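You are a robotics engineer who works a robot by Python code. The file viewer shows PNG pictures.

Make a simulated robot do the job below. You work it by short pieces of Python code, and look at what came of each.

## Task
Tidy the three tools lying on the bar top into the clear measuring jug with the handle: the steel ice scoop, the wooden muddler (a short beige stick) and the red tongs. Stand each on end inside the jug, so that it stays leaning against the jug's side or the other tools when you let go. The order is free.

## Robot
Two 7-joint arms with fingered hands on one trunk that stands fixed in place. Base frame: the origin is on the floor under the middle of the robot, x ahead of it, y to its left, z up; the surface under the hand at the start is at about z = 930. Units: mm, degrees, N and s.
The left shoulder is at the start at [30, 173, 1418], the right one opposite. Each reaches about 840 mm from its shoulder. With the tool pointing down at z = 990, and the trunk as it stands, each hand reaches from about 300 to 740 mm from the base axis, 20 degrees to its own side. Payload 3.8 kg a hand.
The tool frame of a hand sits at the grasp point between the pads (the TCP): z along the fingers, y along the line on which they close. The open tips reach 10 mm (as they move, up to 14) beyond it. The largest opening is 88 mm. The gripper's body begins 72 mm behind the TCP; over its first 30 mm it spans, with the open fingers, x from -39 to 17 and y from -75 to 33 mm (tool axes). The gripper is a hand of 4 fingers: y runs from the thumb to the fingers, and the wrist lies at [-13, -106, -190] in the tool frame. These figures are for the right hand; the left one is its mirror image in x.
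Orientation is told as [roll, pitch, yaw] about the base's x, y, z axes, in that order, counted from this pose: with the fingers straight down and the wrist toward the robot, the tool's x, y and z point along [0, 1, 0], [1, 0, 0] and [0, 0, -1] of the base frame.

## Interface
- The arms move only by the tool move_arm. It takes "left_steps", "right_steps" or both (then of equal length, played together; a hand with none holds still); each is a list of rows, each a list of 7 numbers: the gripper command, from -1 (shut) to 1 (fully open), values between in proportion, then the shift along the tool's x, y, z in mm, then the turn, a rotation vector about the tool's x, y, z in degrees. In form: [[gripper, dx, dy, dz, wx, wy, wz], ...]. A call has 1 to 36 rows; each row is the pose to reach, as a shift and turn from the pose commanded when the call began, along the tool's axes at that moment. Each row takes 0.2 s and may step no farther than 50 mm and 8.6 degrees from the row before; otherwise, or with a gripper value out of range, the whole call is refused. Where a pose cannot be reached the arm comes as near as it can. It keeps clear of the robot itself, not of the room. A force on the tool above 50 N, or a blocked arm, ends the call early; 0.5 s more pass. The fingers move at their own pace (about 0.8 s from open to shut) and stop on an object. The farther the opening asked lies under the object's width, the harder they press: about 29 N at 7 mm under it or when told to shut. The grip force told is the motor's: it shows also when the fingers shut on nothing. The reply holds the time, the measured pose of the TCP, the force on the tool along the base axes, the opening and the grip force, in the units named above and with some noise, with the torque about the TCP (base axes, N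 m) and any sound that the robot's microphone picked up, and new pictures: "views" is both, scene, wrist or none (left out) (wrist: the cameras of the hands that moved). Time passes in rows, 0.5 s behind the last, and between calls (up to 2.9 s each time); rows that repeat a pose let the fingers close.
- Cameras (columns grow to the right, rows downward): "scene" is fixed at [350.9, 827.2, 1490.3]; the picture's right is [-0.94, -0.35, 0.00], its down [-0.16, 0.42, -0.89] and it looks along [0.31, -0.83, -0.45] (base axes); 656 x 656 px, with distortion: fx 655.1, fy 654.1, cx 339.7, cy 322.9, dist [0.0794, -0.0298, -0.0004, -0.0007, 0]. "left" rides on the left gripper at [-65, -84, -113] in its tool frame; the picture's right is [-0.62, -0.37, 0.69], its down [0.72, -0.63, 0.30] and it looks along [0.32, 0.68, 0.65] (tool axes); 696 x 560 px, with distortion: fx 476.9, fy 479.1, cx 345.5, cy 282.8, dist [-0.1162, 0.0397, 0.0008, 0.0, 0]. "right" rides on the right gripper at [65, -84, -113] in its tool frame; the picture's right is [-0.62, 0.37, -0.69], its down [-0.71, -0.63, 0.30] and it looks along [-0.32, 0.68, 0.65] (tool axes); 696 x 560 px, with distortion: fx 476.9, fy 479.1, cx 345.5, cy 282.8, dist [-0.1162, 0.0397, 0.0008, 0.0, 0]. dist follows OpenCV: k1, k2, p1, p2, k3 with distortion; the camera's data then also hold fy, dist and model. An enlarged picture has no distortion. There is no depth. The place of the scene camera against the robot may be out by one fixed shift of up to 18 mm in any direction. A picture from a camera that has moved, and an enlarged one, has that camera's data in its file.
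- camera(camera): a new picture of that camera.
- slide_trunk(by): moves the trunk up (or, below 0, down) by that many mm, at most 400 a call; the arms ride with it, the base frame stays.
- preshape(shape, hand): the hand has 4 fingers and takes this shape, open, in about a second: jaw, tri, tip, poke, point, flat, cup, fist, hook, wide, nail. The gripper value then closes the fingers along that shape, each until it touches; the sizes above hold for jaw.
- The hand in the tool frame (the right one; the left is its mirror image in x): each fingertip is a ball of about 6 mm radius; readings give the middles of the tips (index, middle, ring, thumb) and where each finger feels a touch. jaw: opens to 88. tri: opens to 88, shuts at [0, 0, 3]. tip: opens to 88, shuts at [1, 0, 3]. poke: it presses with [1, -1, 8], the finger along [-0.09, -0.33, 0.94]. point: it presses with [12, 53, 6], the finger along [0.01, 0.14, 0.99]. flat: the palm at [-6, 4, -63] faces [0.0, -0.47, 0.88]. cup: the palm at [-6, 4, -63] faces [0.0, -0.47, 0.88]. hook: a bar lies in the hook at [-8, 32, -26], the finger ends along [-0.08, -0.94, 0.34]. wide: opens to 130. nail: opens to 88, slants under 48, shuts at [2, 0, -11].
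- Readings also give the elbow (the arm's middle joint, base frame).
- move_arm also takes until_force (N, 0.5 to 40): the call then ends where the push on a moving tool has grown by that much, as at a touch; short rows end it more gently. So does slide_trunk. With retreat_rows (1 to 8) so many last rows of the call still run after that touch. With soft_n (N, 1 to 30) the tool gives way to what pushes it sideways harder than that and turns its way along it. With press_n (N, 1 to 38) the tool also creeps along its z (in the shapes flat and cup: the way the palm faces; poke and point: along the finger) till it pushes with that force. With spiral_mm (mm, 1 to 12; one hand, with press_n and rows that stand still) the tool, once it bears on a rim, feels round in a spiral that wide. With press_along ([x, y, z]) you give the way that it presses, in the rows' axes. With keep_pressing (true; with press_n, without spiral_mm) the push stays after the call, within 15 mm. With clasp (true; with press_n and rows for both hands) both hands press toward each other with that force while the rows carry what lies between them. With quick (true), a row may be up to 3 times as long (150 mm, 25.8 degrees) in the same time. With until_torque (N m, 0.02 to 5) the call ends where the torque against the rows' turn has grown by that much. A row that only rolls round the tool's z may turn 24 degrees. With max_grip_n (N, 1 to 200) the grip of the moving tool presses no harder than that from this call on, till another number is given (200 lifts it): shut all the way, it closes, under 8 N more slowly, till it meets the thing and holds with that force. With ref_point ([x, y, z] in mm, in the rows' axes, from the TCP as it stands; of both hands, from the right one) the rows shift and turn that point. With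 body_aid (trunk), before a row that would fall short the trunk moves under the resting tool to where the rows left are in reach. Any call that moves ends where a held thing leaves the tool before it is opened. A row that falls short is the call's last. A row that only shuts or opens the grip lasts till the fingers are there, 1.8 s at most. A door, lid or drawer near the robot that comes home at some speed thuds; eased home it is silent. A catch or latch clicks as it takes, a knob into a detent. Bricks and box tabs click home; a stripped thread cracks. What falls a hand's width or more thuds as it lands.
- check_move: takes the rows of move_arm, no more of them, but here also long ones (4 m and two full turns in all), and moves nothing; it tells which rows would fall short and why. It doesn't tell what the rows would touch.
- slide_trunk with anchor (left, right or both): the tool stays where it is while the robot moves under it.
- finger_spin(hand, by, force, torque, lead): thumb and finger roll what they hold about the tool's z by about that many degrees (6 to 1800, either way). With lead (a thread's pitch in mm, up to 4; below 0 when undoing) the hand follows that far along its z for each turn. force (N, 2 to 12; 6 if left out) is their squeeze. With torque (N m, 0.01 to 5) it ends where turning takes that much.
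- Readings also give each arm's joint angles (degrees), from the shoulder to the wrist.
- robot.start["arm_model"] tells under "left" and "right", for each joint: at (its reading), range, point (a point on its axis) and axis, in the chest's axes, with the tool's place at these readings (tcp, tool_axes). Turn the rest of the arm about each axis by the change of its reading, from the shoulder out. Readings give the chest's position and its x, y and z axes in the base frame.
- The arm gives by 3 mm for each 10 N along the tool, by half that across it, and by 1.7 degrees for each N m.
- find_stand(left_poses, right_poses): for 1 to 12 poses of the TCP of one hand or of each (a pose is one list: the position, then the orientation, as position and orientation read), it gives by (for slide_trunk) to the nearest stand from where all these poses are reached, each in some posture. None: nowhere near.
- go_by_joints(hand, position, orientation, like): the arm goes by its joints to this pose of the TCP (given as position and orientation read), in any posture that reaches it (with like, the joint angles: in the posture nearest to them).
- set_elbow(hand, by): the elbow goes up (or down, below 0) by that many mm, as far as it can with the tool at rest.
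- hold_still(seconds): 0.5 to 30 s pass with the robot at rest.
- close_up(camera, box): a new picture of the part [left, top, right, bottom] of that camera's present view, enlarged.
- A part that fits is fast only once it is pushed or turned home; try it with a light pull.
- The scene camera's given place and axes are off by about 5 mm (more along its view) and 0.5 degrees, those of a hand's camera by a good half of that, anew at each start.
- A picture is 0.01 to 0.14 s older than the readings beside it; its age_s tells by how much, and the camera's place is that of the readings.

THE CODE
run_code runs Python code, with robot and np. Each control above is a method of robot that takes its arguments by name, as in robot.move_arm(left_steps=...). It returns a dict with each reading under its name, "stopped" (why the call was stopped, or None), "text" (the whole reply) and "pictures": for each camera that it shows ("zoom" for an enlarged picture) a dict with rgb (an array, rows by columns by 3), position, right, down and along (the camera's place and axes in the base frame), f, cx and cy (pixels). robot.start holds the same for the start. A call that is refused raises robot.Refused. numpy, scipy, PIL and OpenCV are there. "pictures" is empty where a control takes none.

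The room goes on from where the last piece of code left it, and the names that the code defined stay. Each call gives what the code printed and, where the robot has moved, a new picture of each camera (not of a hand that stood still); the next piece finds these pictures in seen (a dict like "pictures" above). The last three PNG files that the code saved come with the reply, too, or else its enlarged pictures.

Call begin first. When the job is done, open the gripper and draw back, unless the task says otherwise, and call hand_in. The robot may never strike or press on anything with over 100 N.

Request:
begin()

```text
The code runs in /workdir/runs/start0.
t: 0.0
left_position: [516.2, 307.1, 1379.6]
left_orientation: [0.1, 0.0, 0.1]
left_contact_force: [0.2, 0.4, -0.2]
left_ft_torque: [0.02, 0.06, -0.01]
left_grip_width: 87.7
left_grip_force: 0.0
left_shape: jaw
left_fingertips: [[-4.5, 48.7, 2.0], [9.7, 50.5, 2.9], [22.7, 49.9, -0.3], [1.1, -50.3, 1.0]]
left_joint angles: [9.4, 13.8, -3.7, 105.0, -19.2, 21.5, -4.1]
left_elbow: [142.0, 296.2, 1695.1]
right_position: [488.2, -171.9, 1323.7]
right_orientation: [0.0, 0.0, 0.0]
right_contact_force: [0.0, 0.9, -0.1]
right_ft_torque: [-0.02, 0.01, 0.01]
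right_grip_width: 87.7
right_grip_force: 0.1
right_shape: jaw
right_fingertips: [[4.8, 49.3, 2.6], [-8.4, 49.6, 3.1], [-23.2, 50.6, -0.6], [-0.4, -50.1, 1.3]]
right_joint angles: [-28.7, 19.8, -29.0, 121.9, -69.2, 9.8, 63.3]
right_elbow: [160.7, -226.8, 1708.4]
trunk travel left (down, up): [-425.0, 165.0]
chest position: [-0.4, -0.4, 1417.7]
chest axes: [[1.0, 0.0004, -0.0003], [-0.0004, 1.0, 0.0], [0.0003, 0.0, 1.0]]
at 0 s; pictures: scene, right, left
```

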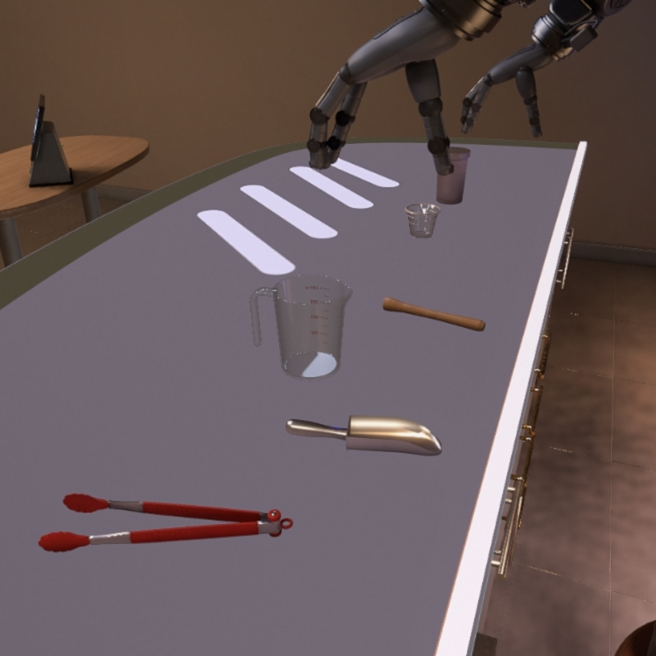

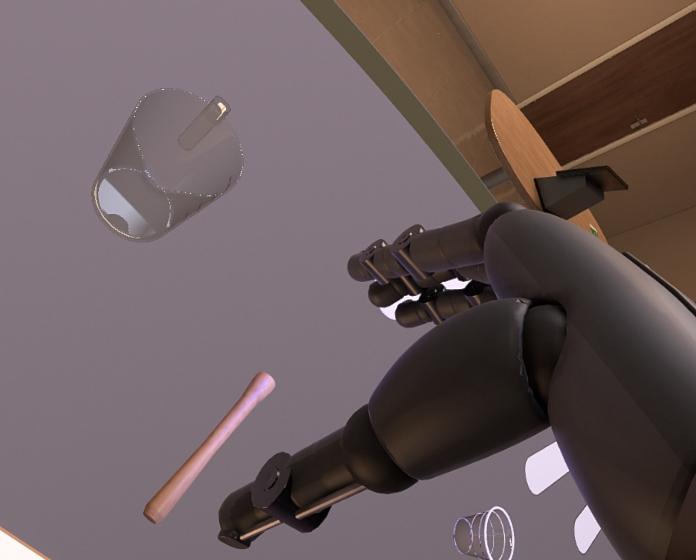

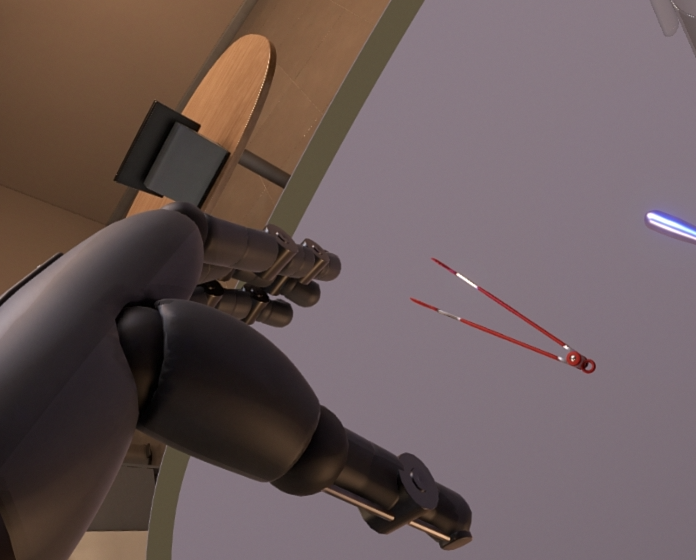

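```python
import json, cv2
from PIL import Image
s=robot.start
print(s.keys())
for k,p in s['pictures'].items():
    print(k,{a:b for a,b in p.items() if a!='rgb'})
print(s['arm_model'])
z1=robot.close_up(camera='scene',box=[230,250,390,410])
z2=robot.close_up(camera='scene',box=[270,340,460,530])
z3=robot.close_up(camera='scene',box=[20,400,310,650])
print({a:b for a,b in z1['pictures']['zoom'].items() if a!='rgb'})
```

```text
dict_keys(['stopped', 'text', 't', 'left_position', 'left_orientation', 'left_contact_force', 'left_ft_torque', 'left_grip_width', 'left_grip_force', 'left_shape', 'left_fingertips', 'left_joint angles', 'left_elbow', 'right_position', 'right_orientation', 'right_contact_force', 'right_ft_torque', 'right_grip_width', 'right_grip_force', 'right_shape', 'right_fingertips', 'right_joint angles', 'right_elbow', 'trunk travel left (down, up)', 'chest position', 'chest axes', 'pictures', 'arm_model'])
scene {'position': array([ 350.9,  827.2, 1490.3]), 'right': array([-0.9363, -0.3513,  0.    ]), 'down': array([-0.1589,  0.4236, -0.8918]), 'along': array([ 0.3133, -0.835 , -0.4524]), 'f': 655.1, 'cx': 339.7, 'cy': 322.9, 'fy': 654.1, 'dist': array([ 0.0794, -0.0298, -0.0004, -0.0007,  0.    ]), 'model': 'radial', 'age_s': 0.083}
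right {'position': array([ 404.1, -105.9, 1436.7]), 'right': array([ 0.3699, -0.6197,  0.6922]), 'down': array([-0.6292, -0.7152, -0.3041]), 'along': array([ 0.6836, -0.3231, -0.6545]), 'f': 476.9, 'cx': 345.5, 'cy': 282.8, 'fy': 479.1, 'dist': array([-0.1162,  0.0397,  0.0008,  0.    ,  0.    ]), 'model': 'radial', 'age_s': 0.089}
left {'position': array([ 432.3,  242. , 1492.3]), 'right': array([-0.3672, -0.6198, -0.6936]), 'down': array([-0.6317,  0.7135, -0.3031]), 'along': array([ 0.6828,  0.3269, -0.6534]), 'f': 476.9, 'cx': 345.5, 'cy': 282.8, 'fy': 479.1, 'dist': array([-0.1162,  0.0397,  0.0008,  0.    ,  0.    ]), 'model': 'radial', 'age_s': 0.104}
{'left': {'at': [9.43, 13.78, -3.68, 105.02, -19.16, 21.52, -4.1], 'range': [[-129.0, 129.0], [-84.0, 118.0], [-147.0, 147.0], [2.0, 147.0], [-164.0, 164.0], [-115.0, 115.0], [-172.0, 172.0]], 'point': [[29.7, 119.2, -148.3], [29.6, 173.4, 0.3], [52.3, 209.1, 87.2], [138.9, 297.1, 279.5], [236.8, 313.5, 257.9], [409.3, 319.0, 152.2], [451.5, 319.0, 96.4]], 'axis': [[-0.0002, 0.3429, 0.9394], [-0.1638, 0.9267, -0.3383], [-0.2347, -0.3697, -0.899], [-0.225, 0.9204, -0.3197], [-0.8526, -0.0271, 0.522], [-0.0577, 0.9974, -0.0425], [-0.6025, -0.0008, 0.7981]], 'slides': [False, False, False, False, False, False, False], 'tcp': [515.4, 306.6, -37.5], 'tool_axes': [[-0.0006, 1.0, 0.0006], [1.0, 0.0006, 0.0009], [0.0009, 0.0006, -1.0]]}, 'right': {'at': [-28.68, 19.77, -28.95, 121.88, -69.15, 9.81, 63.34], 'range': [[-129.0, 129.0], [-84.0, 118.0], [-147.0, 147.0], [2.0, 147.0], [-164.0, 164.0], [-115.0, 115.0], [-172.0, 172.0]], 'point': [[29.7, -119.3, -148.3], [29.6, -173.5, 0.3], [58.3, -190.0, 91.2], [159.1, -225.8, 293.0], [248.2, -215.0, 245.4], [380.6, -184.1, 95.5], [422.8, -184.1, 39.6]], 'axis': [[0.0002, 0.3429,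 -0.9394], [-0.4799, 0.8241, 0.3008], [0.2965, -0.1703, 0.9397], [-0.0203, 0.9826, 0.1844], [0.6542, 0.1525, -0.7408], [-0.7138, 0.4484, -0.538], [0.602, 0.0003, -0.7985]], 'slides': [False, False, False, False, False, False, False], 'tcp': [486.6, -171.5, -94.3], 'tool_axes': [[-0.0004, 1.0, 0.0], [1.0, 0.0004, 0.0002], [0.0002, 0.0, -1.0]]}}
{'position': array([ 350.9,  827.2, 1490.3]), 'right': array([-0.9363, -0.3513,  0.    ]), 'down': array([-0.1589,  0.4236, -0.8918]), 'along': array([ 0.3133, -0.835 , -0.4524]), 'f': 2684.5, 'cx': 449.1, 'cy': 298.8, 'age_s': 0.083}
at 0 s; pictures: 002_zoom.png, 003_zoom.png, 004_zoom.png
```

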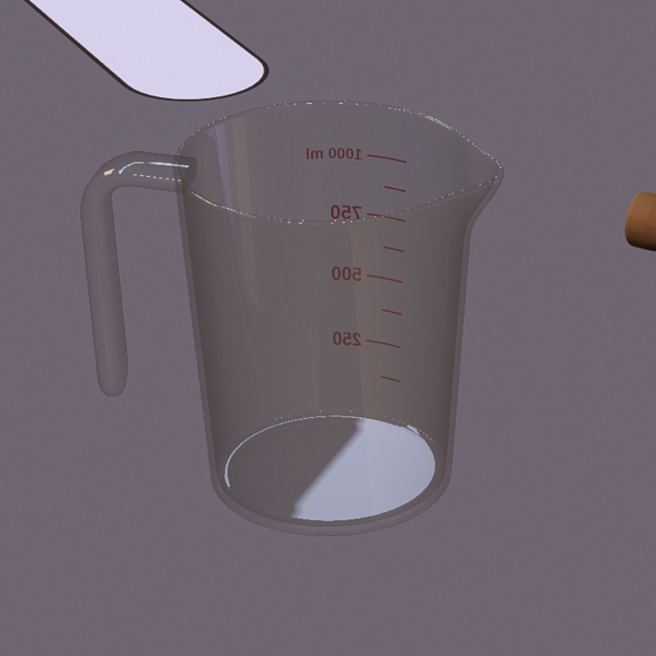

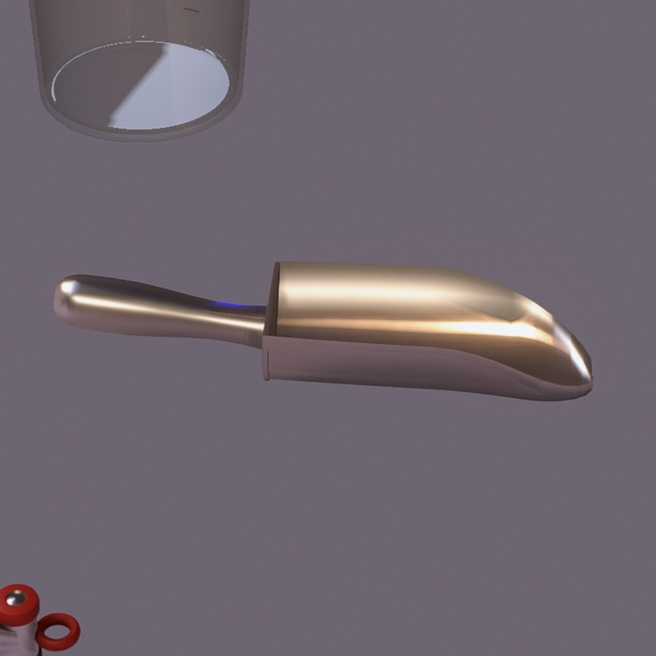

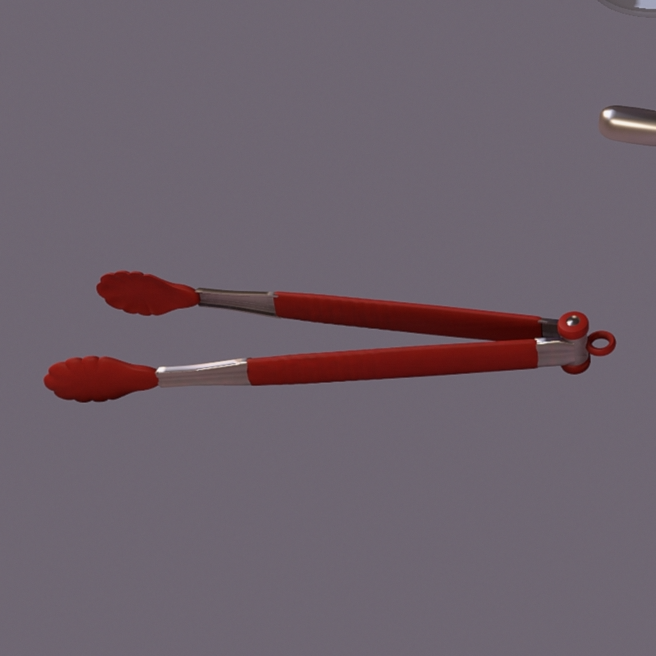

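```python
from scipy.spatial.transform import Rotation as Rot
np.set_printoptions(precision=1,suppress=True,linewidth=150)
def Kd(p):
    K=np.array([[p['f'],0,p['cx']],[0,p.get('fy',p['f']),p['cy']],[0,0,1.]])
    d=np.array(p.get('dist',np.zeros(5)),float)
    return K,d
def ray(p,u,v):
    K,d=Kd(p)
    x,y=cv2.undistortPointsIter(np.array([[[u,v]]],float),K,d,None,None,(3,50,1e-9))[0,0]
    r=x*np.array(p['right'])+y*np.array(p['down'])+np.array(p['along'])
    return np.array(p['position'],float),r/np.linalg.norm(r)
def onz(p,u,v,z):
    o,r=ray(p,u,v); return o+r*(z-o[2])/r[2]
def tri(*obs):
    A=np.zeros((3,3));b=np.zeros(3);rs=[]
    for p,u,v in obs:
        o,r=ray(p,u,v);M=np.eye(3)-np.outer(r,r);A+=M;b+=M@o;rs.append((o,M))
    x=np.linalg.solve(A,b)
    return x,[round(float(np.linalg.norm(M@(x-o))),1) for o,M in rs]
def proj(p,X):
    X=np.atleast_2d(np.array(X,float));K,d=Kd(p)
    R=np.array([p['right'],p['down'],p['along']])
    c=(X-np.array(p['position']))@R.T
    return cv2.projectPoints(c,np.zeros(3),np.zeros(3),K,d)[0][:,0]
S0=s['pictures']['scene'];R0=s['pictures']['right'];L0=s['pictures']['left']
Z1=z1['pictures']['zoom'];Z2=z2['pictures']['zoom'];Z3=z3['pictures']['zoom']
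print('mud far',tri((S0,385,303),(R0,266,378)))
print('mud near',tri((S0,484,326),(R0,151,517)))
print('tong ring',tri((Z3,600,343),(L0,589,366)))
print('tong rivet',tri((Z3,572,321),(L0,574,359)))
print('tong tip1',tri((Z3,97,288),(L0,432,259)))
print('tong tip2',tri((Z3,44,381),(L0,411,299)))
print('scoop handle end',tri((Z2,55,298),(L0,645,217)))
print('jug bottom',tri((Z1,331,470),(R0,134,203)))
print('jug spout',tri((Z1,502,172),(R0,150,187)))
print('scoop tip',onz(Z2,592,380,935))
print('scoop back',onz(Z2,270,300,975))
for u,v in [(587,142),(440,650),(470,650)]: print(onz(S0,u,v,930))
```

```text
mud far (array([ 692.8, -322.7,  934.3]), [9.1, 9.1])
mud near (array([ 491.2, -302.1,  924.9]), [7.7, 7.7])
tong ring (array([619.7, 307.2, 936.4]), [6.9, 6.9])
tong rivet (array([631.6, 312.4, 951.6]), [6.4, 6.4])
tong tip1 (array([884.5, 367.8, 944.1]), [9.2, 9.2])
tong tip2 (array([861.6, 431. , 944.8]), [8.8, 8.8])
scoop handle end (array([694. , 148.4, 949.7]), [8.5, 8.5])
jug bottom (array([743. , -60.8, 923.9]), [7.6, 7.6])
jug spout (array([ 671.3,  -71.1, 1066.7]), [6.6, 6.6])
scoop tip [473.1 109.3 935. ]
scoop back [590.8 156.  975. ]
[  373.1 -2063.5   930. ]
[410.2 399.4 930. ]
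[383.9 389.2 930. ]
at 0 s; pictures: none, as the robot has not moved
```

```python
RD=np.array([[0,1,0],[1,0,0],[0,0,-1.]]).T
def o2R(o): return Rot.from_euler('xyz',o,degrees=True).as_matrix()@RD
def R2o(R): return Rot.from_matrix(R@RD.T).as_euler('xyz',degrees=True)
def rot(ax,deg):
    ax=np.array(ax,float);return Rot.from_rotvec(ax/np.linalg.norm(ax)*np.radians(deg)).as_matrix()
ST={}
GR={'left':1.0,'right':1.0}
def upd(r):
    for k,v in r.items():
        if k not in('pictures','text'): ST[k]=v
    return r
upd(s)
def pose(h): return np.array(ST[h+'_position'],float),o2R(ST[h+'_orientation'])
def mkrows(h,wps,step=35,ang=7,g=None):
    p0,Rr0=pose(h);rows=[];pa,Ra=p0,Rr0
    for w in wps:
        pb=np.array(w[0],float) if w[0] is not None else pa
        Rb=w[1] if w[1] is not None else Ra
        rv=Rot.from_matrix(Ra.T@Rb).as_rotvec()
        n=max(1,int(np.ceil(max(np.linalg.norm(pb-pa)/step,np.degrees(np.linalg.norm(rv))/ang))))
        for i in range(1,n+1):
            t=i/n;p=pa+(pb-pa)*t;R=Ra@Rot.from_rotvec(rv*t).as_matrix()
            rows.append([GR[h] if g is None else g]+[float(x) for x in Rr0.T@(p-p0)]+[float(x) for x in np.degrees(Rot.from_matrix(Rr0.T@R).as_rotvec())])
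        pa,Ra=pb,Rb
    return rows
def rep(h,r=None):
    if r is not None and r.get('stopped'): print('STOPPED:',r['stopped'])
    print(h,'p',ST[h+'_position'],'o',ST[h+'_orientation'],'F',ST[h+'_contact_force'],'T',ST[h+'_ft_torque'],'w',ST[h+'_grip_width'],'gf',ST[h+'_grip_force'],'q',ST[h+'_joint angles'],'elbow',ST[h+'_elbow'],'chest z',ST['chest position'][2])
def mv(h,wps,step=35,ang=7,g=None,quiet=False,**kw):
    rows=mkrows(h,wps,step,ang,g)
    assert len(rows)<=36,len(rows)
    if g is not None: GR[h]=g
    r=upd(robot.move_arm(**{h+'_steps':rows},**kw))
    if not quiet: rep(h,r)
    for l in r['text'].split('\n'):
        if any(k in l for k in('sound','short','touch','heard')): print('  >',l)
    return r
def chk(h,wps,step=100,ang=20):
    r=robot.check_move(**{h+'_steps':mkrows(h,wps,step,ang)});print(r['text']);return r
def cam(c): return robot.camera(camera=c)['pictures'][c]
def zoom(c,box): return robot.close_up(camera=c,box=[int(b) for b in box])['pictures']['zoom']
ZR0=zoom('right',[70,60,280,270])
ZM0=zoom('right',[110,350,310,550])
ZL0=zoom('left',[400,220,610,400])
chk('right',[([500,-250,1250],o2R([0,0,0]))])
chk('left',[([480,150,1300],o2R([0,0,0]))])
```

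```text
every row is in reach
right fingertips at the last pose, as now bent (base frame): [[548.0, -245.0, 1248.0], [549.0, -259.0, 1247.0], [549.0, -273.0, 1250.0], [449.0, -250.0, 1249.0]]
every row is in reach
left fingertips at the last pose, as now bent (base frame): [[528.0, 144.0, 1299.0], [529.0, 158.0, 1298.0], [529.0, 172.0, 1301.0], [429.0, 149.0, 1300.0]]
at 0 s; pictures: scene, 005_zoom.png, 006_zoom.png, 007_zoom.png
```

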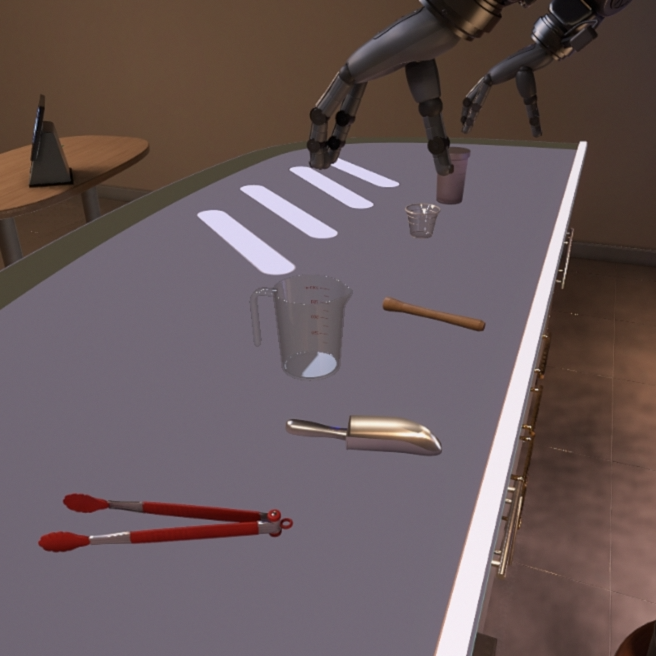

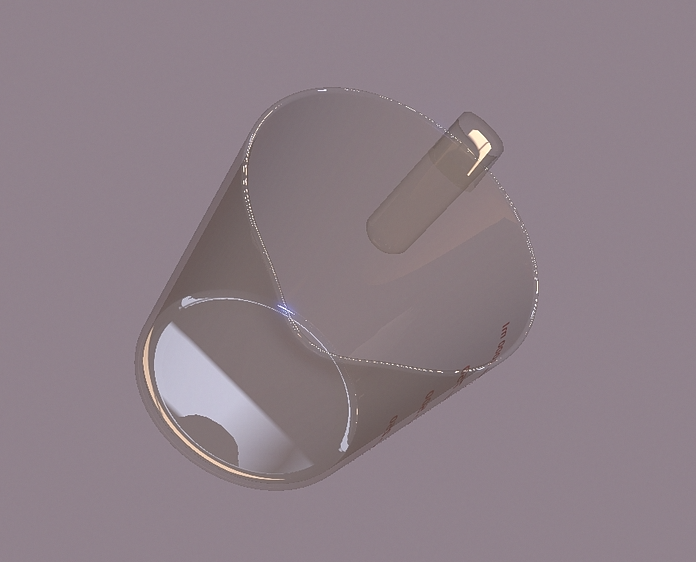

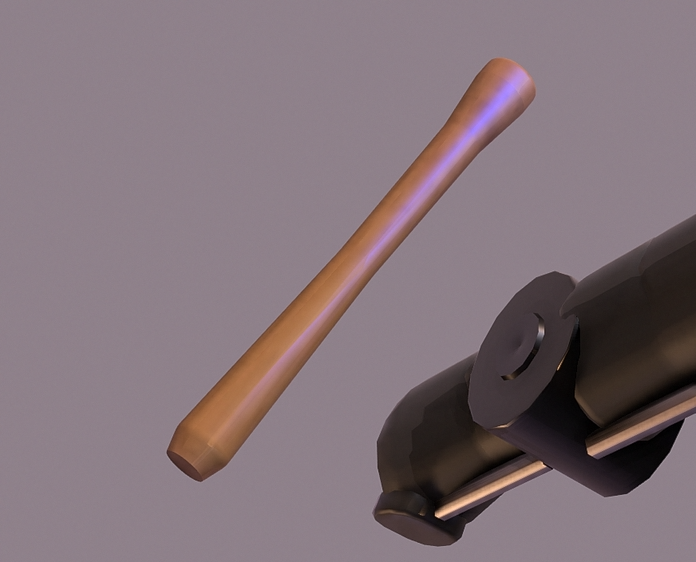

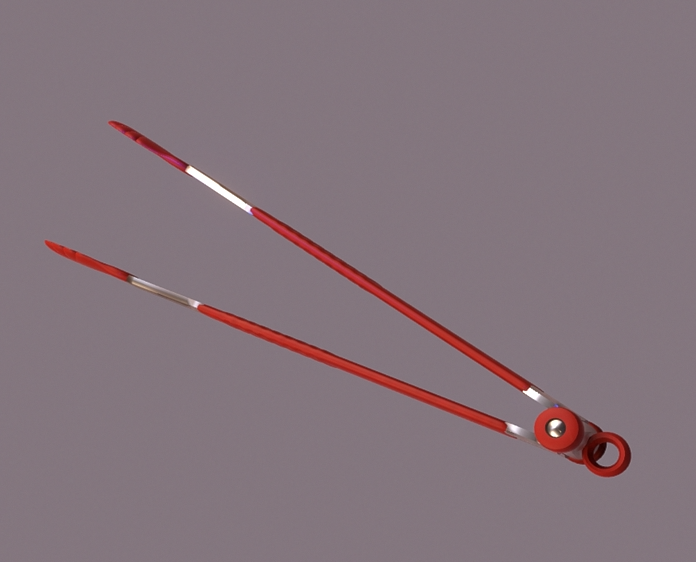

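```python
mv('right',[([500,-380,1220],o2R([0,0,0]))])
mv('left',[([500,130,1250],o2R([0,0,0]))])
R1=cam('right');L1=cam('left')
```

```text
right p [492.8, -377.1, 1218.5] o [0.0, 0.0, 0.1] F [-0.7, -0.3, 0.3] T [0.0, 0.0, -0.03] w 87.7 gf 0.1 q [5.1, 32.9, -32.1, 109.2, -86.0, -18.1, 59.7] elbow [226.7, -295.7, 1642.8] chest z 1417.4
left p [498.2, 129.4, 1250.8] o [0.2, 0.0, 0.1] F [-0.7, 0.0, -0.7] T [0.03, -0.01, -0.03] w 87.7 gf 0.0 q [-44.2, 40.9, -47.4, 121.8, -30.2, -8.9, 38.7] elbow [215.2, 118.7, 1681.2] chest z 1416.7
at 4 s; pictures: scene, right, left
```

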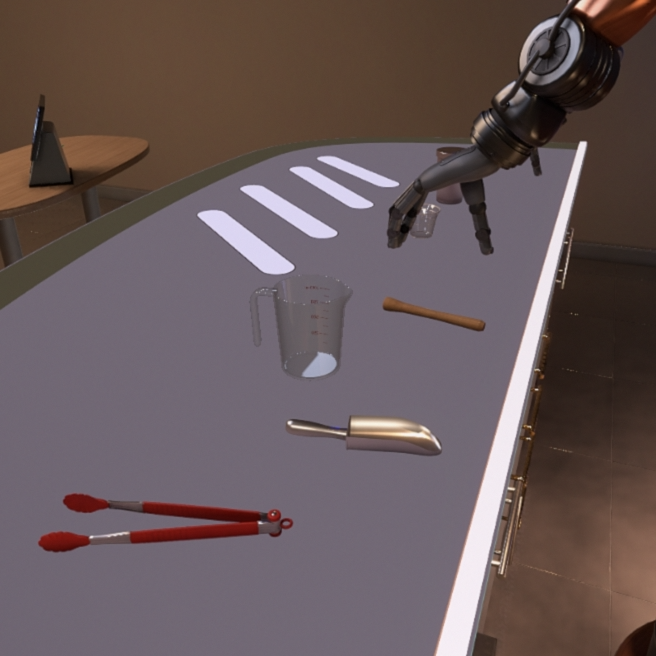

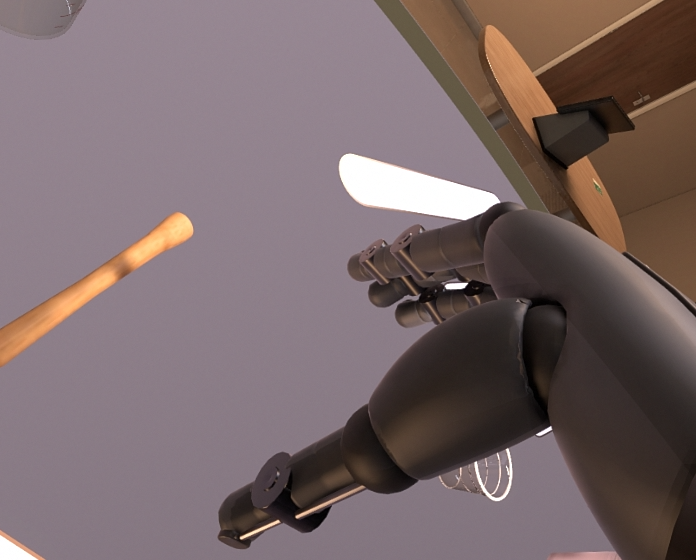

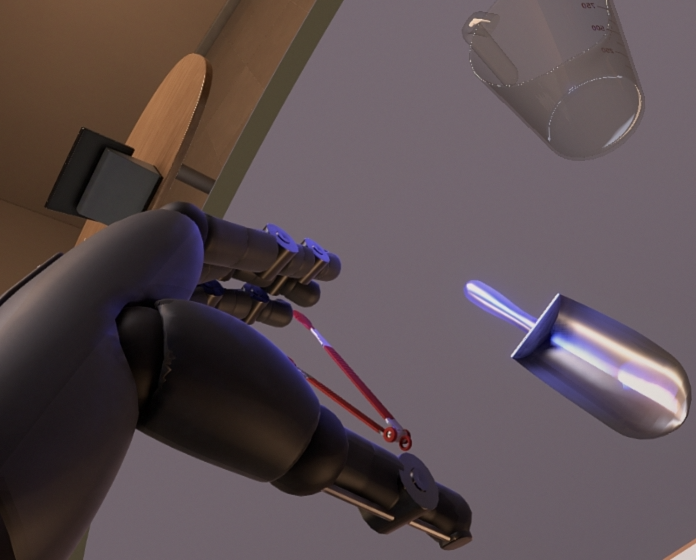

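```python
r=upd(robot.hold_still(seconds=0.5));rep('right');rep('left')
ZS1=zoom('left',[450,255,696,453])
ZJ1=zoom('left',[450,0,670,177])
ZT1=zoom('left',[280,300,470,453])
```

```text
right p [492.7, -379.1, 1219.9] o [0.0, 0.0, 0.0] F [-0.1, -0.2, -0.3] T [0.01, 0.02, 0.02] w 87.7 gf 0.1 q [5.0, 32.9, -32.1, 109.2, -85.9, -18.0, 59.6] elbow [226.7, -295.7, 1642.8] chest z 1416.7
left p [498.5, 129.3, 1250.3] o [0.2, 0.0, 0.0] F [-0.3, 0.2, -0.7] T [-0.01, -0.02, -0.03] w 87.7 gf 0.0 q [-44.1, 41.0, -47.3, 121.8, -30.2, -8.9, 38.6] elbow [215.2, 118.7, 1681.2] chest z 1416.7
at 4 s; pictures: scene, 017_zoom.png, 018_zoom.png, 019_zoom.png
```

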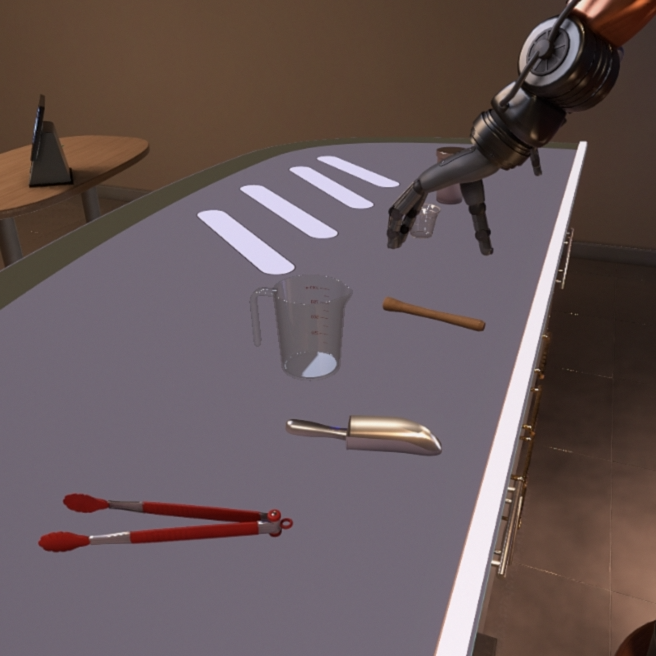

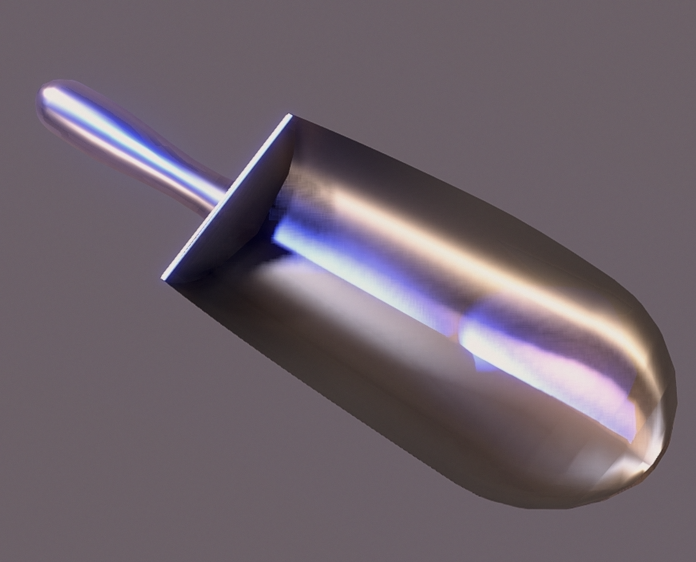

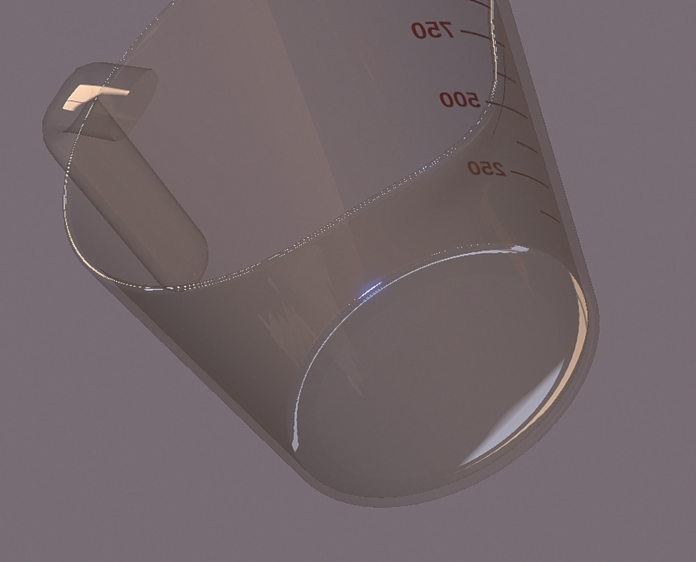

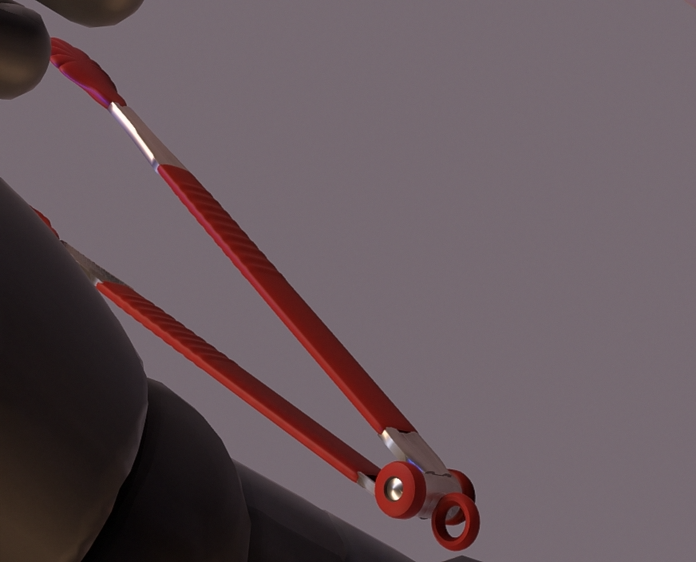

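```python
print('rivet',tri((ZL0,556,428),(ZT1,396,489)))
print('ring',tri((ZL0,607,454),(ZT1,455,521)))
print('arm1 grip end',tri((ZL0,254,209),(ZT1,160,168)))
print('arm2 grip end',tri((ZL0,200,306),(ZT1,101,284)))
print('mud far',tri((ZM0,514,76),(R1,184,222)))
print('scoop handle end',tri((L0,647,217),(ZS1,44,92)))
print('jug bottom',tri((ZR0,252,385),(ZJ1,440,372)))
print('jug handle low',tri((ZR0,390,232),(ZJ1,178,258)))
# scene shift estimation
from scipy.optimize import least_squares
pts=[(tri((ZL0,556,428),(ZT1,396,489))[0],Z3,(572,321)),(tri((ZL0,607,454),(ZT1,455,521))[0],Z3,(600,343)),(tri((L0,647,217),(ZS1,44,92))[0],Z2,(56,298)),(tri((ZM0,514,76),(R1,184,222))[0],S0,(385,303)),(tri((ZR0,252,385),(ZJ1,440,372))[0],Z1,(331,468))]
for X,p,uv in pts:
    o,rr=ray(p,*uv);d=X-o;print(d-rr*(d@rr))
```

```text
rivet (array([637.4, 312.4, 959.3]), [0.3, 0.3])
ring (array([624.3, 307.5, 946.4]), [0.5, 0.5])
arm1 grip end (array([795.1, 342.4, 955.5]), [0.6, 0.6])
arm2 grip end (array([781. , 389.2, 952.7]), [0.6, 0.6])
mud far (array([ 696.4, -320.9,  947.1]), [0.2, 0.2])
scoop handle end (array([698.4, 148.3, 959.5]), [1.5, 1.5])
jug bottom (array([742.6, -60.8, 940.2]), [0.1, 0.1])
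jug handle low (array([841.7, -45. , 972.6]), [2.6, 2.6])
[12.9 -1.3  7.8]
[12.9 -2.6  8.5]
[13.8 -2.1 11.1]
[13.  -3.5 14.9]
[ 8.6 -6.2 15.5]
at 4 s; pictures: none, as the robot has not moved
```

```python
def fixS(p,x):
    q=dict(p);Rm=Rot.from_rotvec(np.radians(x[3:])).as_matrix()
    q['position']=np.array(p['position'])+x[:3]
    for k in('right','down','along'): q[k]=Rm@np.array(p[k])
    return q
def res(x):
    out=[]
    for X,p,uv in pts:
        o,rr=ray(fixS(p,x),*uv);d=X-o;out+=list((d-rr*(d@rr))/1.5)
    return np.r_[out,x[:3]/12,x[3:]/0.5]
SX=least_squares(res,np.zeros(6)).x;print(SX,res(SX))
fS=lambda p:fixS(p,SX)
Z1f,Z2f,Z3f,S0f=fS(Z1),fS(Z2),fS(Z3),fS(S0)
rimR=[(245,175),(260,120),(322,89),(400,103),(500,185),(535,260),(530,325),(490,366)]
rimS=[(178,160),(215,119),(270,104),(330,100),(400,107),(215,207),(270,220),(330,222),(390,216)]
rimL=[(66,190),(75,252),(110,282),(170,290),(250,266),(100,90),(170,5)]
def rres(x):
    out=[]
    for p,l in((ZR0,rimR),(Z1f,rimS),(ZJ1,rimL)):
        for u,v in l: out.append(np.linalg.norm(onz(p,u,v,x[2])[:2]-x[:2])-x[3])
    return out
f=least_squares(rres,[743,-60,1080,55]);print('rim',f.x,f.fun)
print('spout',onz(ZR0,305,340,f.x[2]),onz(Z1f,502,172,f.x[2]))
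botR=[(155,360),(175,420),(240,466),(300,470),(348,400),(300,320),(220,297)]
botS=[(226,478),(260,430),(330,416),(400,425),(436,465),(400,507),(330,521)]
botL=[(294,430),(320,345),(400,275),(500,247),(575,320),(540,405)]
def bres(x):
    out=[]
    for p,l in((ZR0,botR),(Z1f,botS),(ZJ1,botL)):
        for u,v in l: out.append(np.linalg.norm(onz(p,u,v,x[2])[:2]-x[:2])-x[3])
    return out
f2=least_squares(bres,[743,-60,940,45]);print('bottom',f2.x,f2.fun)
print('scoop corners',tri((Z2f,279,263),(ZS1,290,115)),tri((Z2f,264,336),(ZS1,163,279)))
print('scoop tip',tri((Z2f,593,378),(ZS1,652,470)))
print('scoop neck',tri((Z2f,268,325),(ZS1,220,200)))
print('mud near',tri((S0f,485,326),(ZM0,185,466)))
print('tong tips',tri((Z3f,97,288),(ZL0,110,123)),tri((Z3f,44,381),(ZL0,46,243)))
```

```text
[ 7.7  6.5  7.2 -0.5 -0.4 -0.1] [ 0.2  0.7 -0.6  0.1  0.   0.   1.   0.5 -0.1  1.2  0.6 -0.5 -2.4 -1.8  1.3  0.6  0.5  0.6 -0.9 -0.8 -0.2]
rim [ 747.7  -61.6 1077.1   59.7] [-0.6 -0.6 -1.7 -2.  -2.4 -1.8 -1.4 -0.4 -2.7  1.3  1.7  0.9  0.7  1.   1.4  1.1  2.2  1.1  1.3  0.4 -0.7 -2.7  2.5  1.4]
spout [ 677.2  -71.9 1077.1] [ 676.5  -72.7 1077.1]
bottom [748.3 -60.9 937.4  44.2] [-0.6  0.7  0.5  0.2 -2.2 -1.8 -2.3 -0.8 -0.6 -1.1  1.3  0.6  1.1  0.4  2.7  2.1  1.6  1.9 -1.4 -2.1]
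scoop corners (array([622.2,  89.9, 958. ]), [1.1, 1.1]) (array([604.2, 156.2, 970.3]), [0.3, 0.3])
scoop tip (array([486.2,  93.3, 936.2]), [0.2, 0.2])
scoop neck (array([615.9, 126.6, 954.6]), [3.4, 3.4])
mud near (array([ 492.2, -294.6,  944. ]), [1.5, 1.5])
tong tips (array([889.3, 368.2, 952.7]), [1.0, 1.0]) (array([867. , 431.1, 952.7]), [0.9, 0.9])
at 4 s; pictures: none, as the robot has not moved
```

```python
AM=s['arm_model']
def fk(h,q,cz=None,allp=False):
    m=AM[h];R=np.eye(3);t=np.zeros(3);P=[]
    for i in range(7):
        a=np.array(m['axis'][i]);p=np.array(m['point'][i]);P.append(R@p+t)
        Ri=rot(a,q[i]-m['at'][i]);t=t+R@(p-Ri@p);R=R@Ri
    c=np.array([0.7,0,ST['chest position'][2] if cz is None else cz])
    out=(R@np.array(m['tcp'])+t+c,R@np.array(m['tool_axes']).T)
    return out+(np.array(P)+c,) if allp else out
def ik(h,p,R,q0,cz=None,w=0.02):
    rg=np.array(AM[h]['range']);q0=np.clip(np.array(q0,float),rg[:,0]+1,rg[:,1]-1)
    def f(q):
        pp,RR=fk(h,q,cz);return np.r_[pp-p,3*np.degrees(Rot.from_matrix(RR@R.T).as_rotvec()),w*(q-q0)]
    r=least_squares(f,q0,bounds=(rg[:,0],rg[:,1]));return r.x,np.linalg.norm(r.fun[:6])
for h in('left','right'):
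    print(fk(h,ST[h+'_joint angles'])[0],ST[h+'_position'])
qs=np.array(ST['left_joint angles'])
for q4 in(2,10,20,30,40,60):
    q=qs.copy();q[3]=q4;P=fk('left',q,allp=True)[2];print(q4,np.linalg.norm(P[5]-P[1]))
def grR(h,head,lean):
    # tool length along heading 'head' (deg); index side toward the robot; fingers lean toward the heading
    Rr=o2R([0,0,head-90 if h=='left' else head+90])
    return rot([np.sin(np.radians(head)),-np.cos(np.radians(head)),0],lean)@Rr
JUG=np.array([748,-61,937.]);RIMZ=1078
for lean in(0,10,20):
    Rg=grR('left',15,lean);print(lean,Rg[:,2],R2o(Rg))
    print(robot.find_stand(left_poses=[[666,140,957]+list(R2o(Rg))])['text'])
    for cz in(1100,1150,1200,1250): print(cz,ik('left',np.array([666,140,957]),Rg,qs,cz))
```

```text
[ 498.5  130.4 1250.3] [498.5, 129.3, 1250.3]
[ 493.2 -377.2 1218.1] [492.7, -379.1, 1219.9]
2 621.1008335083765
10 623.7875145644942
20 622.8788025126299
30 617.2370871414329
40 606.9055133947695
60 572.5242364780155
0 [ 0.  0. -1.] [  0.   0. -75.]
by: None
1100 (array([ -2.2,  82.8, -82.4,  14.5, -81.7, -89.1,  91.8]), np.float64(1.4842631865985387))
1150 (array([ -1.6,  86.7, -80.8,  16.7, -82.1, -85.7,  87.9]), np.float64(0.5777529573916008))
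1200 (array([  1.1,  91.3, -81.2,  14.2, -80.3, -81.7,  86.3]), np.float64(1.8221450892462003))
1250 (array([  3. ,  95.6, -80.3,  13.5, -79.8, -77.1,  83.6]), np.float64(5.70913588043173))
10 [ 0.2  0.  -1. ] [ 10.   0. -75.]
by: -300.0
1100 (array([-17.8,  74.5, -69.4,  49.1, -94.2, -77.2,  67.9]), np.float64(0.054867065257784876))
1150 (array([-16.1,  78.3, -67. ,  50.1, -92.3, -73.7,  64. ]), np.float64(0.05338898119956174))
1200 (array([-13.6,  82.9, -65.6,  48.7, -89.7, -70.7,  61.3]), np.float64(0.055386162474253486))
1250 (array([-10.3,  88.5, -65.4,  44.4, -86.5, -68.3,  60. ]), np.float64(0.06265773368152389))
20 [ 0.3  0.1 -0.9] [ 20.   0. -75.]
by: -200.0
1100 (array([-23.9,  68.6, -63.8,  65.1, -94. , -65.1,  52.1]), np.float64(0.03663368516228569))
1150 (array([-21.4,  72.4, -60.7,  65.6, -90.8, -62. ,  47.4]), np.float64(0.035478875569968364))
1200 (array([-18.5,  76.9, -58.3,  64.2, -87.3, -59.5,  43.4]), np.float64(0.035296550142441714))
1250 (array([-15.3,  82.4, -56.9,  60.9, -83.6, -57.5,  40.6]), np.float64(0.03649860361676895))
at 4 s; pictures: scene
```

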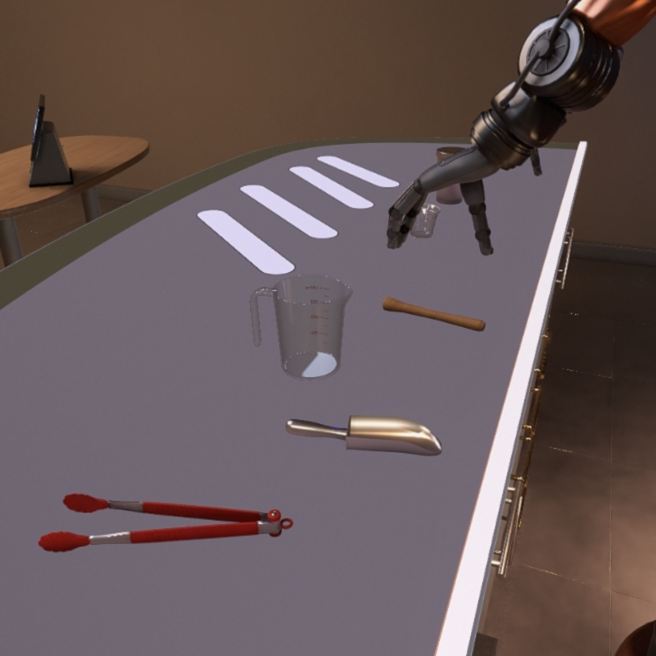

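```python
print(onz(S0f,422,236,932),onz(S0f,450,202,932))
r=upd(robot.slide_trunk(by=-90));rep('left',r);rep('right')
r=upd(robot.slide_trunk(by=-120,anchor='both'));rep('left',r);rep('right')
Rg=grR('left',15,12)
chk('left',[([640,135,1080],Rg),([666,140,957],Rg)])
```

```text
[ 736.9 -796.7  932. ] [  734.7 -1138.2   932. ]
left p [498.7, 130.4, 1161.1] o [0.1, -0.1, 0.0] F [0.1, 1.1, -0.1] T [-0.01, 0.01, 0.05] w 87.7 gf 0.0 q [-43.8, 40.8, -46.9, 121.7, -29.1, -8.7, 37.4] elbow [213.6, 119.9, 1589.6] chest z 1327.0
right p [492.5, -377.1, 1130.0] o [0.0, 0.0, 0.1] F [0.3, 0.0, 0.2] T [0.0, -0.01, 0.0] w 87.7 gf 0.1 q [4.9, 32.8, -32.2, 109.2, -86.2, -18.1, 59.9] elbow [228.5, -295.0, 1555.1] chest z 1327.0
left p [498.9, 130.7, 1161.2] o [0.1, -0.1, 0.0] F [1.2, -0.6, -0.2] T [-0.01, -0.02, -0.01] w 87.7 gf 0.1 q [-48.0, 21.5, -42.9, 115.6, -32.7, 16.0, 34.0] elbow [144.5, 187.7, 1511.0] chest z 1208.2
right p [493.0, -377.3, 1129.9] o [0.0, 0.0, 0.0] F [0.5, 0.3, -0.3] T [0.02, 0.04, 0.0] w 87.7 gf 0.1 q [-19.6, 23.8, -56.2, 105.5, -126.6, -26.4, 104.7] elbow [179.1, -251.5, 1484.6] chest z 1208.2
every row is in reach
left fingertips at the last pose, as now bent (base frame): [[674.0, 91.0, 954.0], [687.0, 93.0, 956.0], [700.0, 97.0, 962.0], [653.0, 188.0, 956.0]]
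at 8 s; pictures: scene, right, left
```

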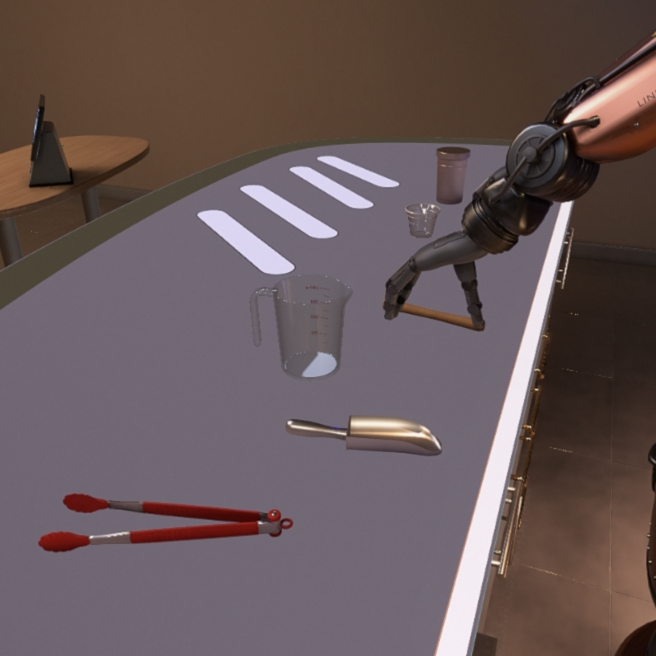

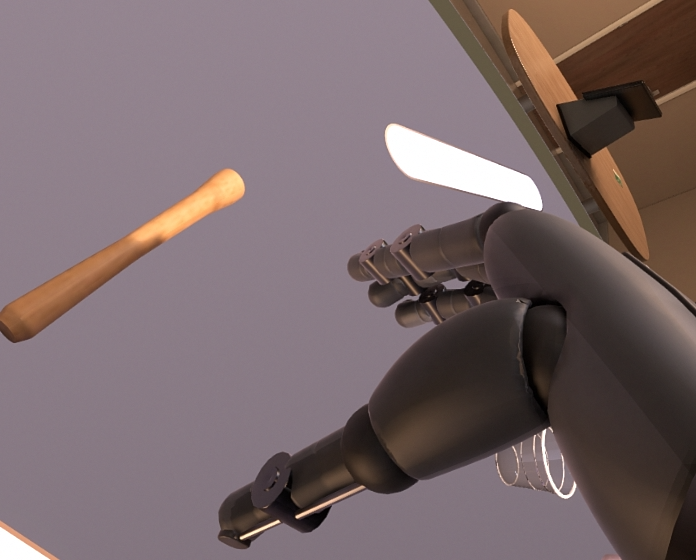

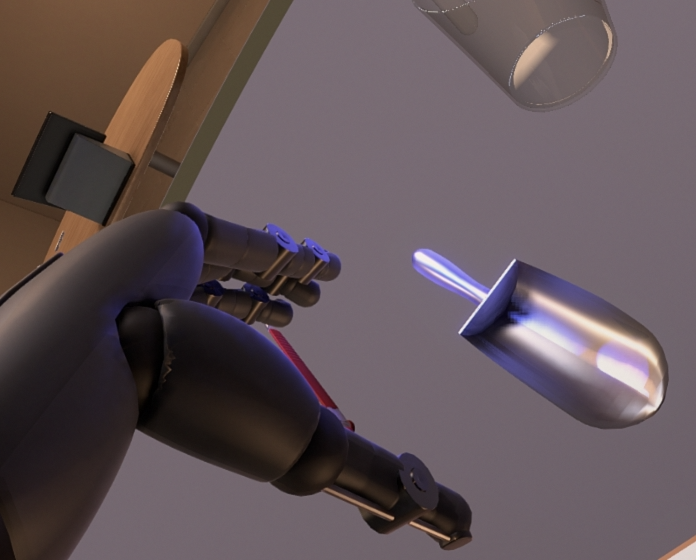

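```python
L2=seen['left'];R2=seen['right']
gw=lambda w: float(np.clip(w/44-1,-1,1))
mv('left',[([600,135,1110],grR('left',15,12)),([655,138,1040],None)],g=gw(60))
L3=cam('left')
```

```text
left p [651.8, 137.5, 1038.6] o [11.9, -0.1, -75.1] F [-0.3, -0.1, 0.3] T [0.03, 0.01, 0.0] w 61.4 gf 0.0 q [21.3, 61.7, 35.1, 60.4, -19.7, 46.5, -78.5] elbow [314.7, 298.3, 1299.2] chest z 1208.2
at 12 s; pictures: scene, left
```

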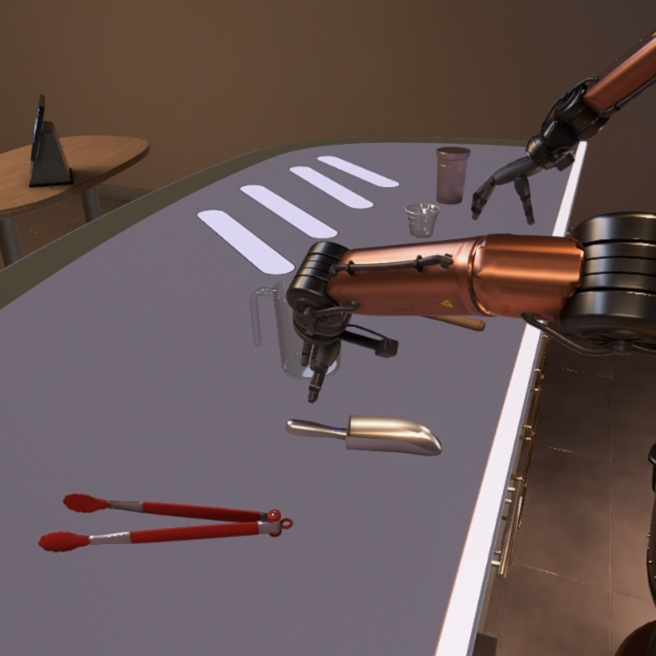

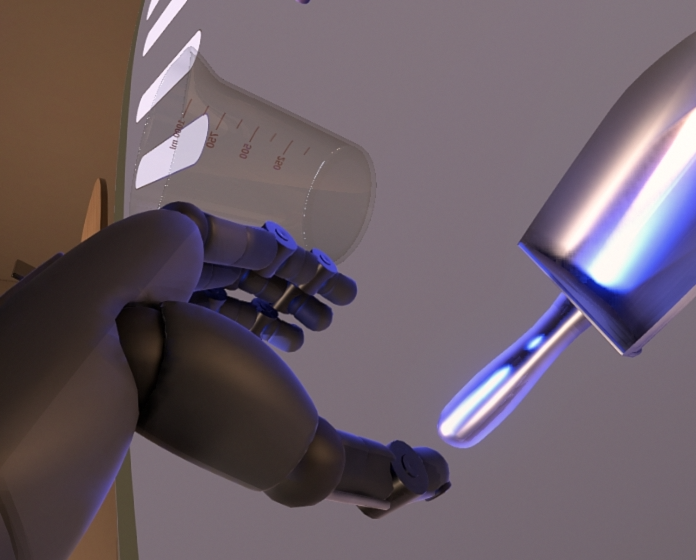

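```python
ZS3=zoom('left',[410,230,670,470])
cA=tri((L3,518,244),(L2,515,259),(ZS1,290,115));cB=tri((L3,624,355),(L2,459,333),(ZS1,163,279))
print(cA,cB,np.linalg.norm(cA[0]-cB[0]))
print('end ball',tri((L3,459,427),(L2,425,260),(ZS1,62,103),(Z2f,78,299)))
print('neck',tri((L3,574,313),(Z2f,262,325)))
def draw(p,X,name,col=(0,255,0),rad=2,line=False):
    im=np.ascontiguousarray(p['rgb']).copy()
    uv=proj(p,X)
    for u,v in uv:
        if abs(u)<5000 and abs(v)<5000: cv2.circle(im,(int(round(u)),int(round(v))),rad,col,-1)
    Image.fromarray(im).save(name)
```

```text
(array([621.1,  89.1, 960.9]), [0.7, 0.7, 1.0]) (array([602.3, 155.3, 973. ]), [1.0, 0.4, 0.9]) 69.81286604775978
end ball (array([688.9, 144.5, 959.2]), [0.5, 0.9, 1.6, 0.3])
neck (array([616.4, 126.1, 952.2]), [0.8, 0.8])
at 12 s; pictures: 032_zoom.png
```

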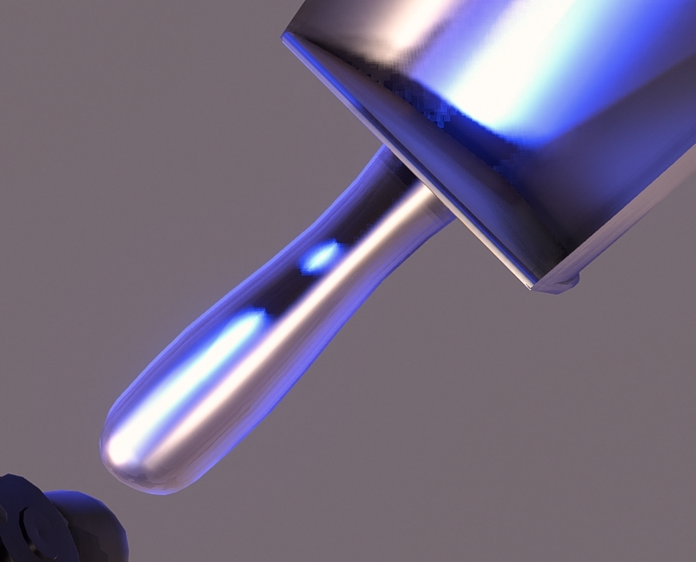

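```python
Rg=grR('left',14.2,12)
mv('left',[([664,138.3,990],Rg)],step=20,g=gw(50))
mv('left',[([664.5,138.4,954.5],Rg)],step=10,until_force=5)
L4=cam('left')
zz=zoom('scene',[260,340,460,500])
```

```text
left p [664.7, 138.8, 989.0] o [11.8, -0.2, -75.6] F [0.2, -0.3, -0.3] T [0.02, -0.01, -0.01] w 49.4 gf 0.1 q [21.0, 69.1, 34.7, 53.5, -20.3, 46.6, -82.6] elbow [328.7, 290.0, 1258.3] chest z 1208.2
left p [667.5, 137.1, 956.4] o [12.3, 0.2, -75.9] F [-0.1, -0.7, -0.2] T [0.01, 0.02, 0.01] w 50.1 gf 0.0 q [21.0, 73.4, 34.2, 50.7, -20.8, 45.3, -84.8] elbow [331.0, 286.9, 1238.3] chest z 1208.2
at 15 s; pictures: scene, left, 036_zoom.png
```

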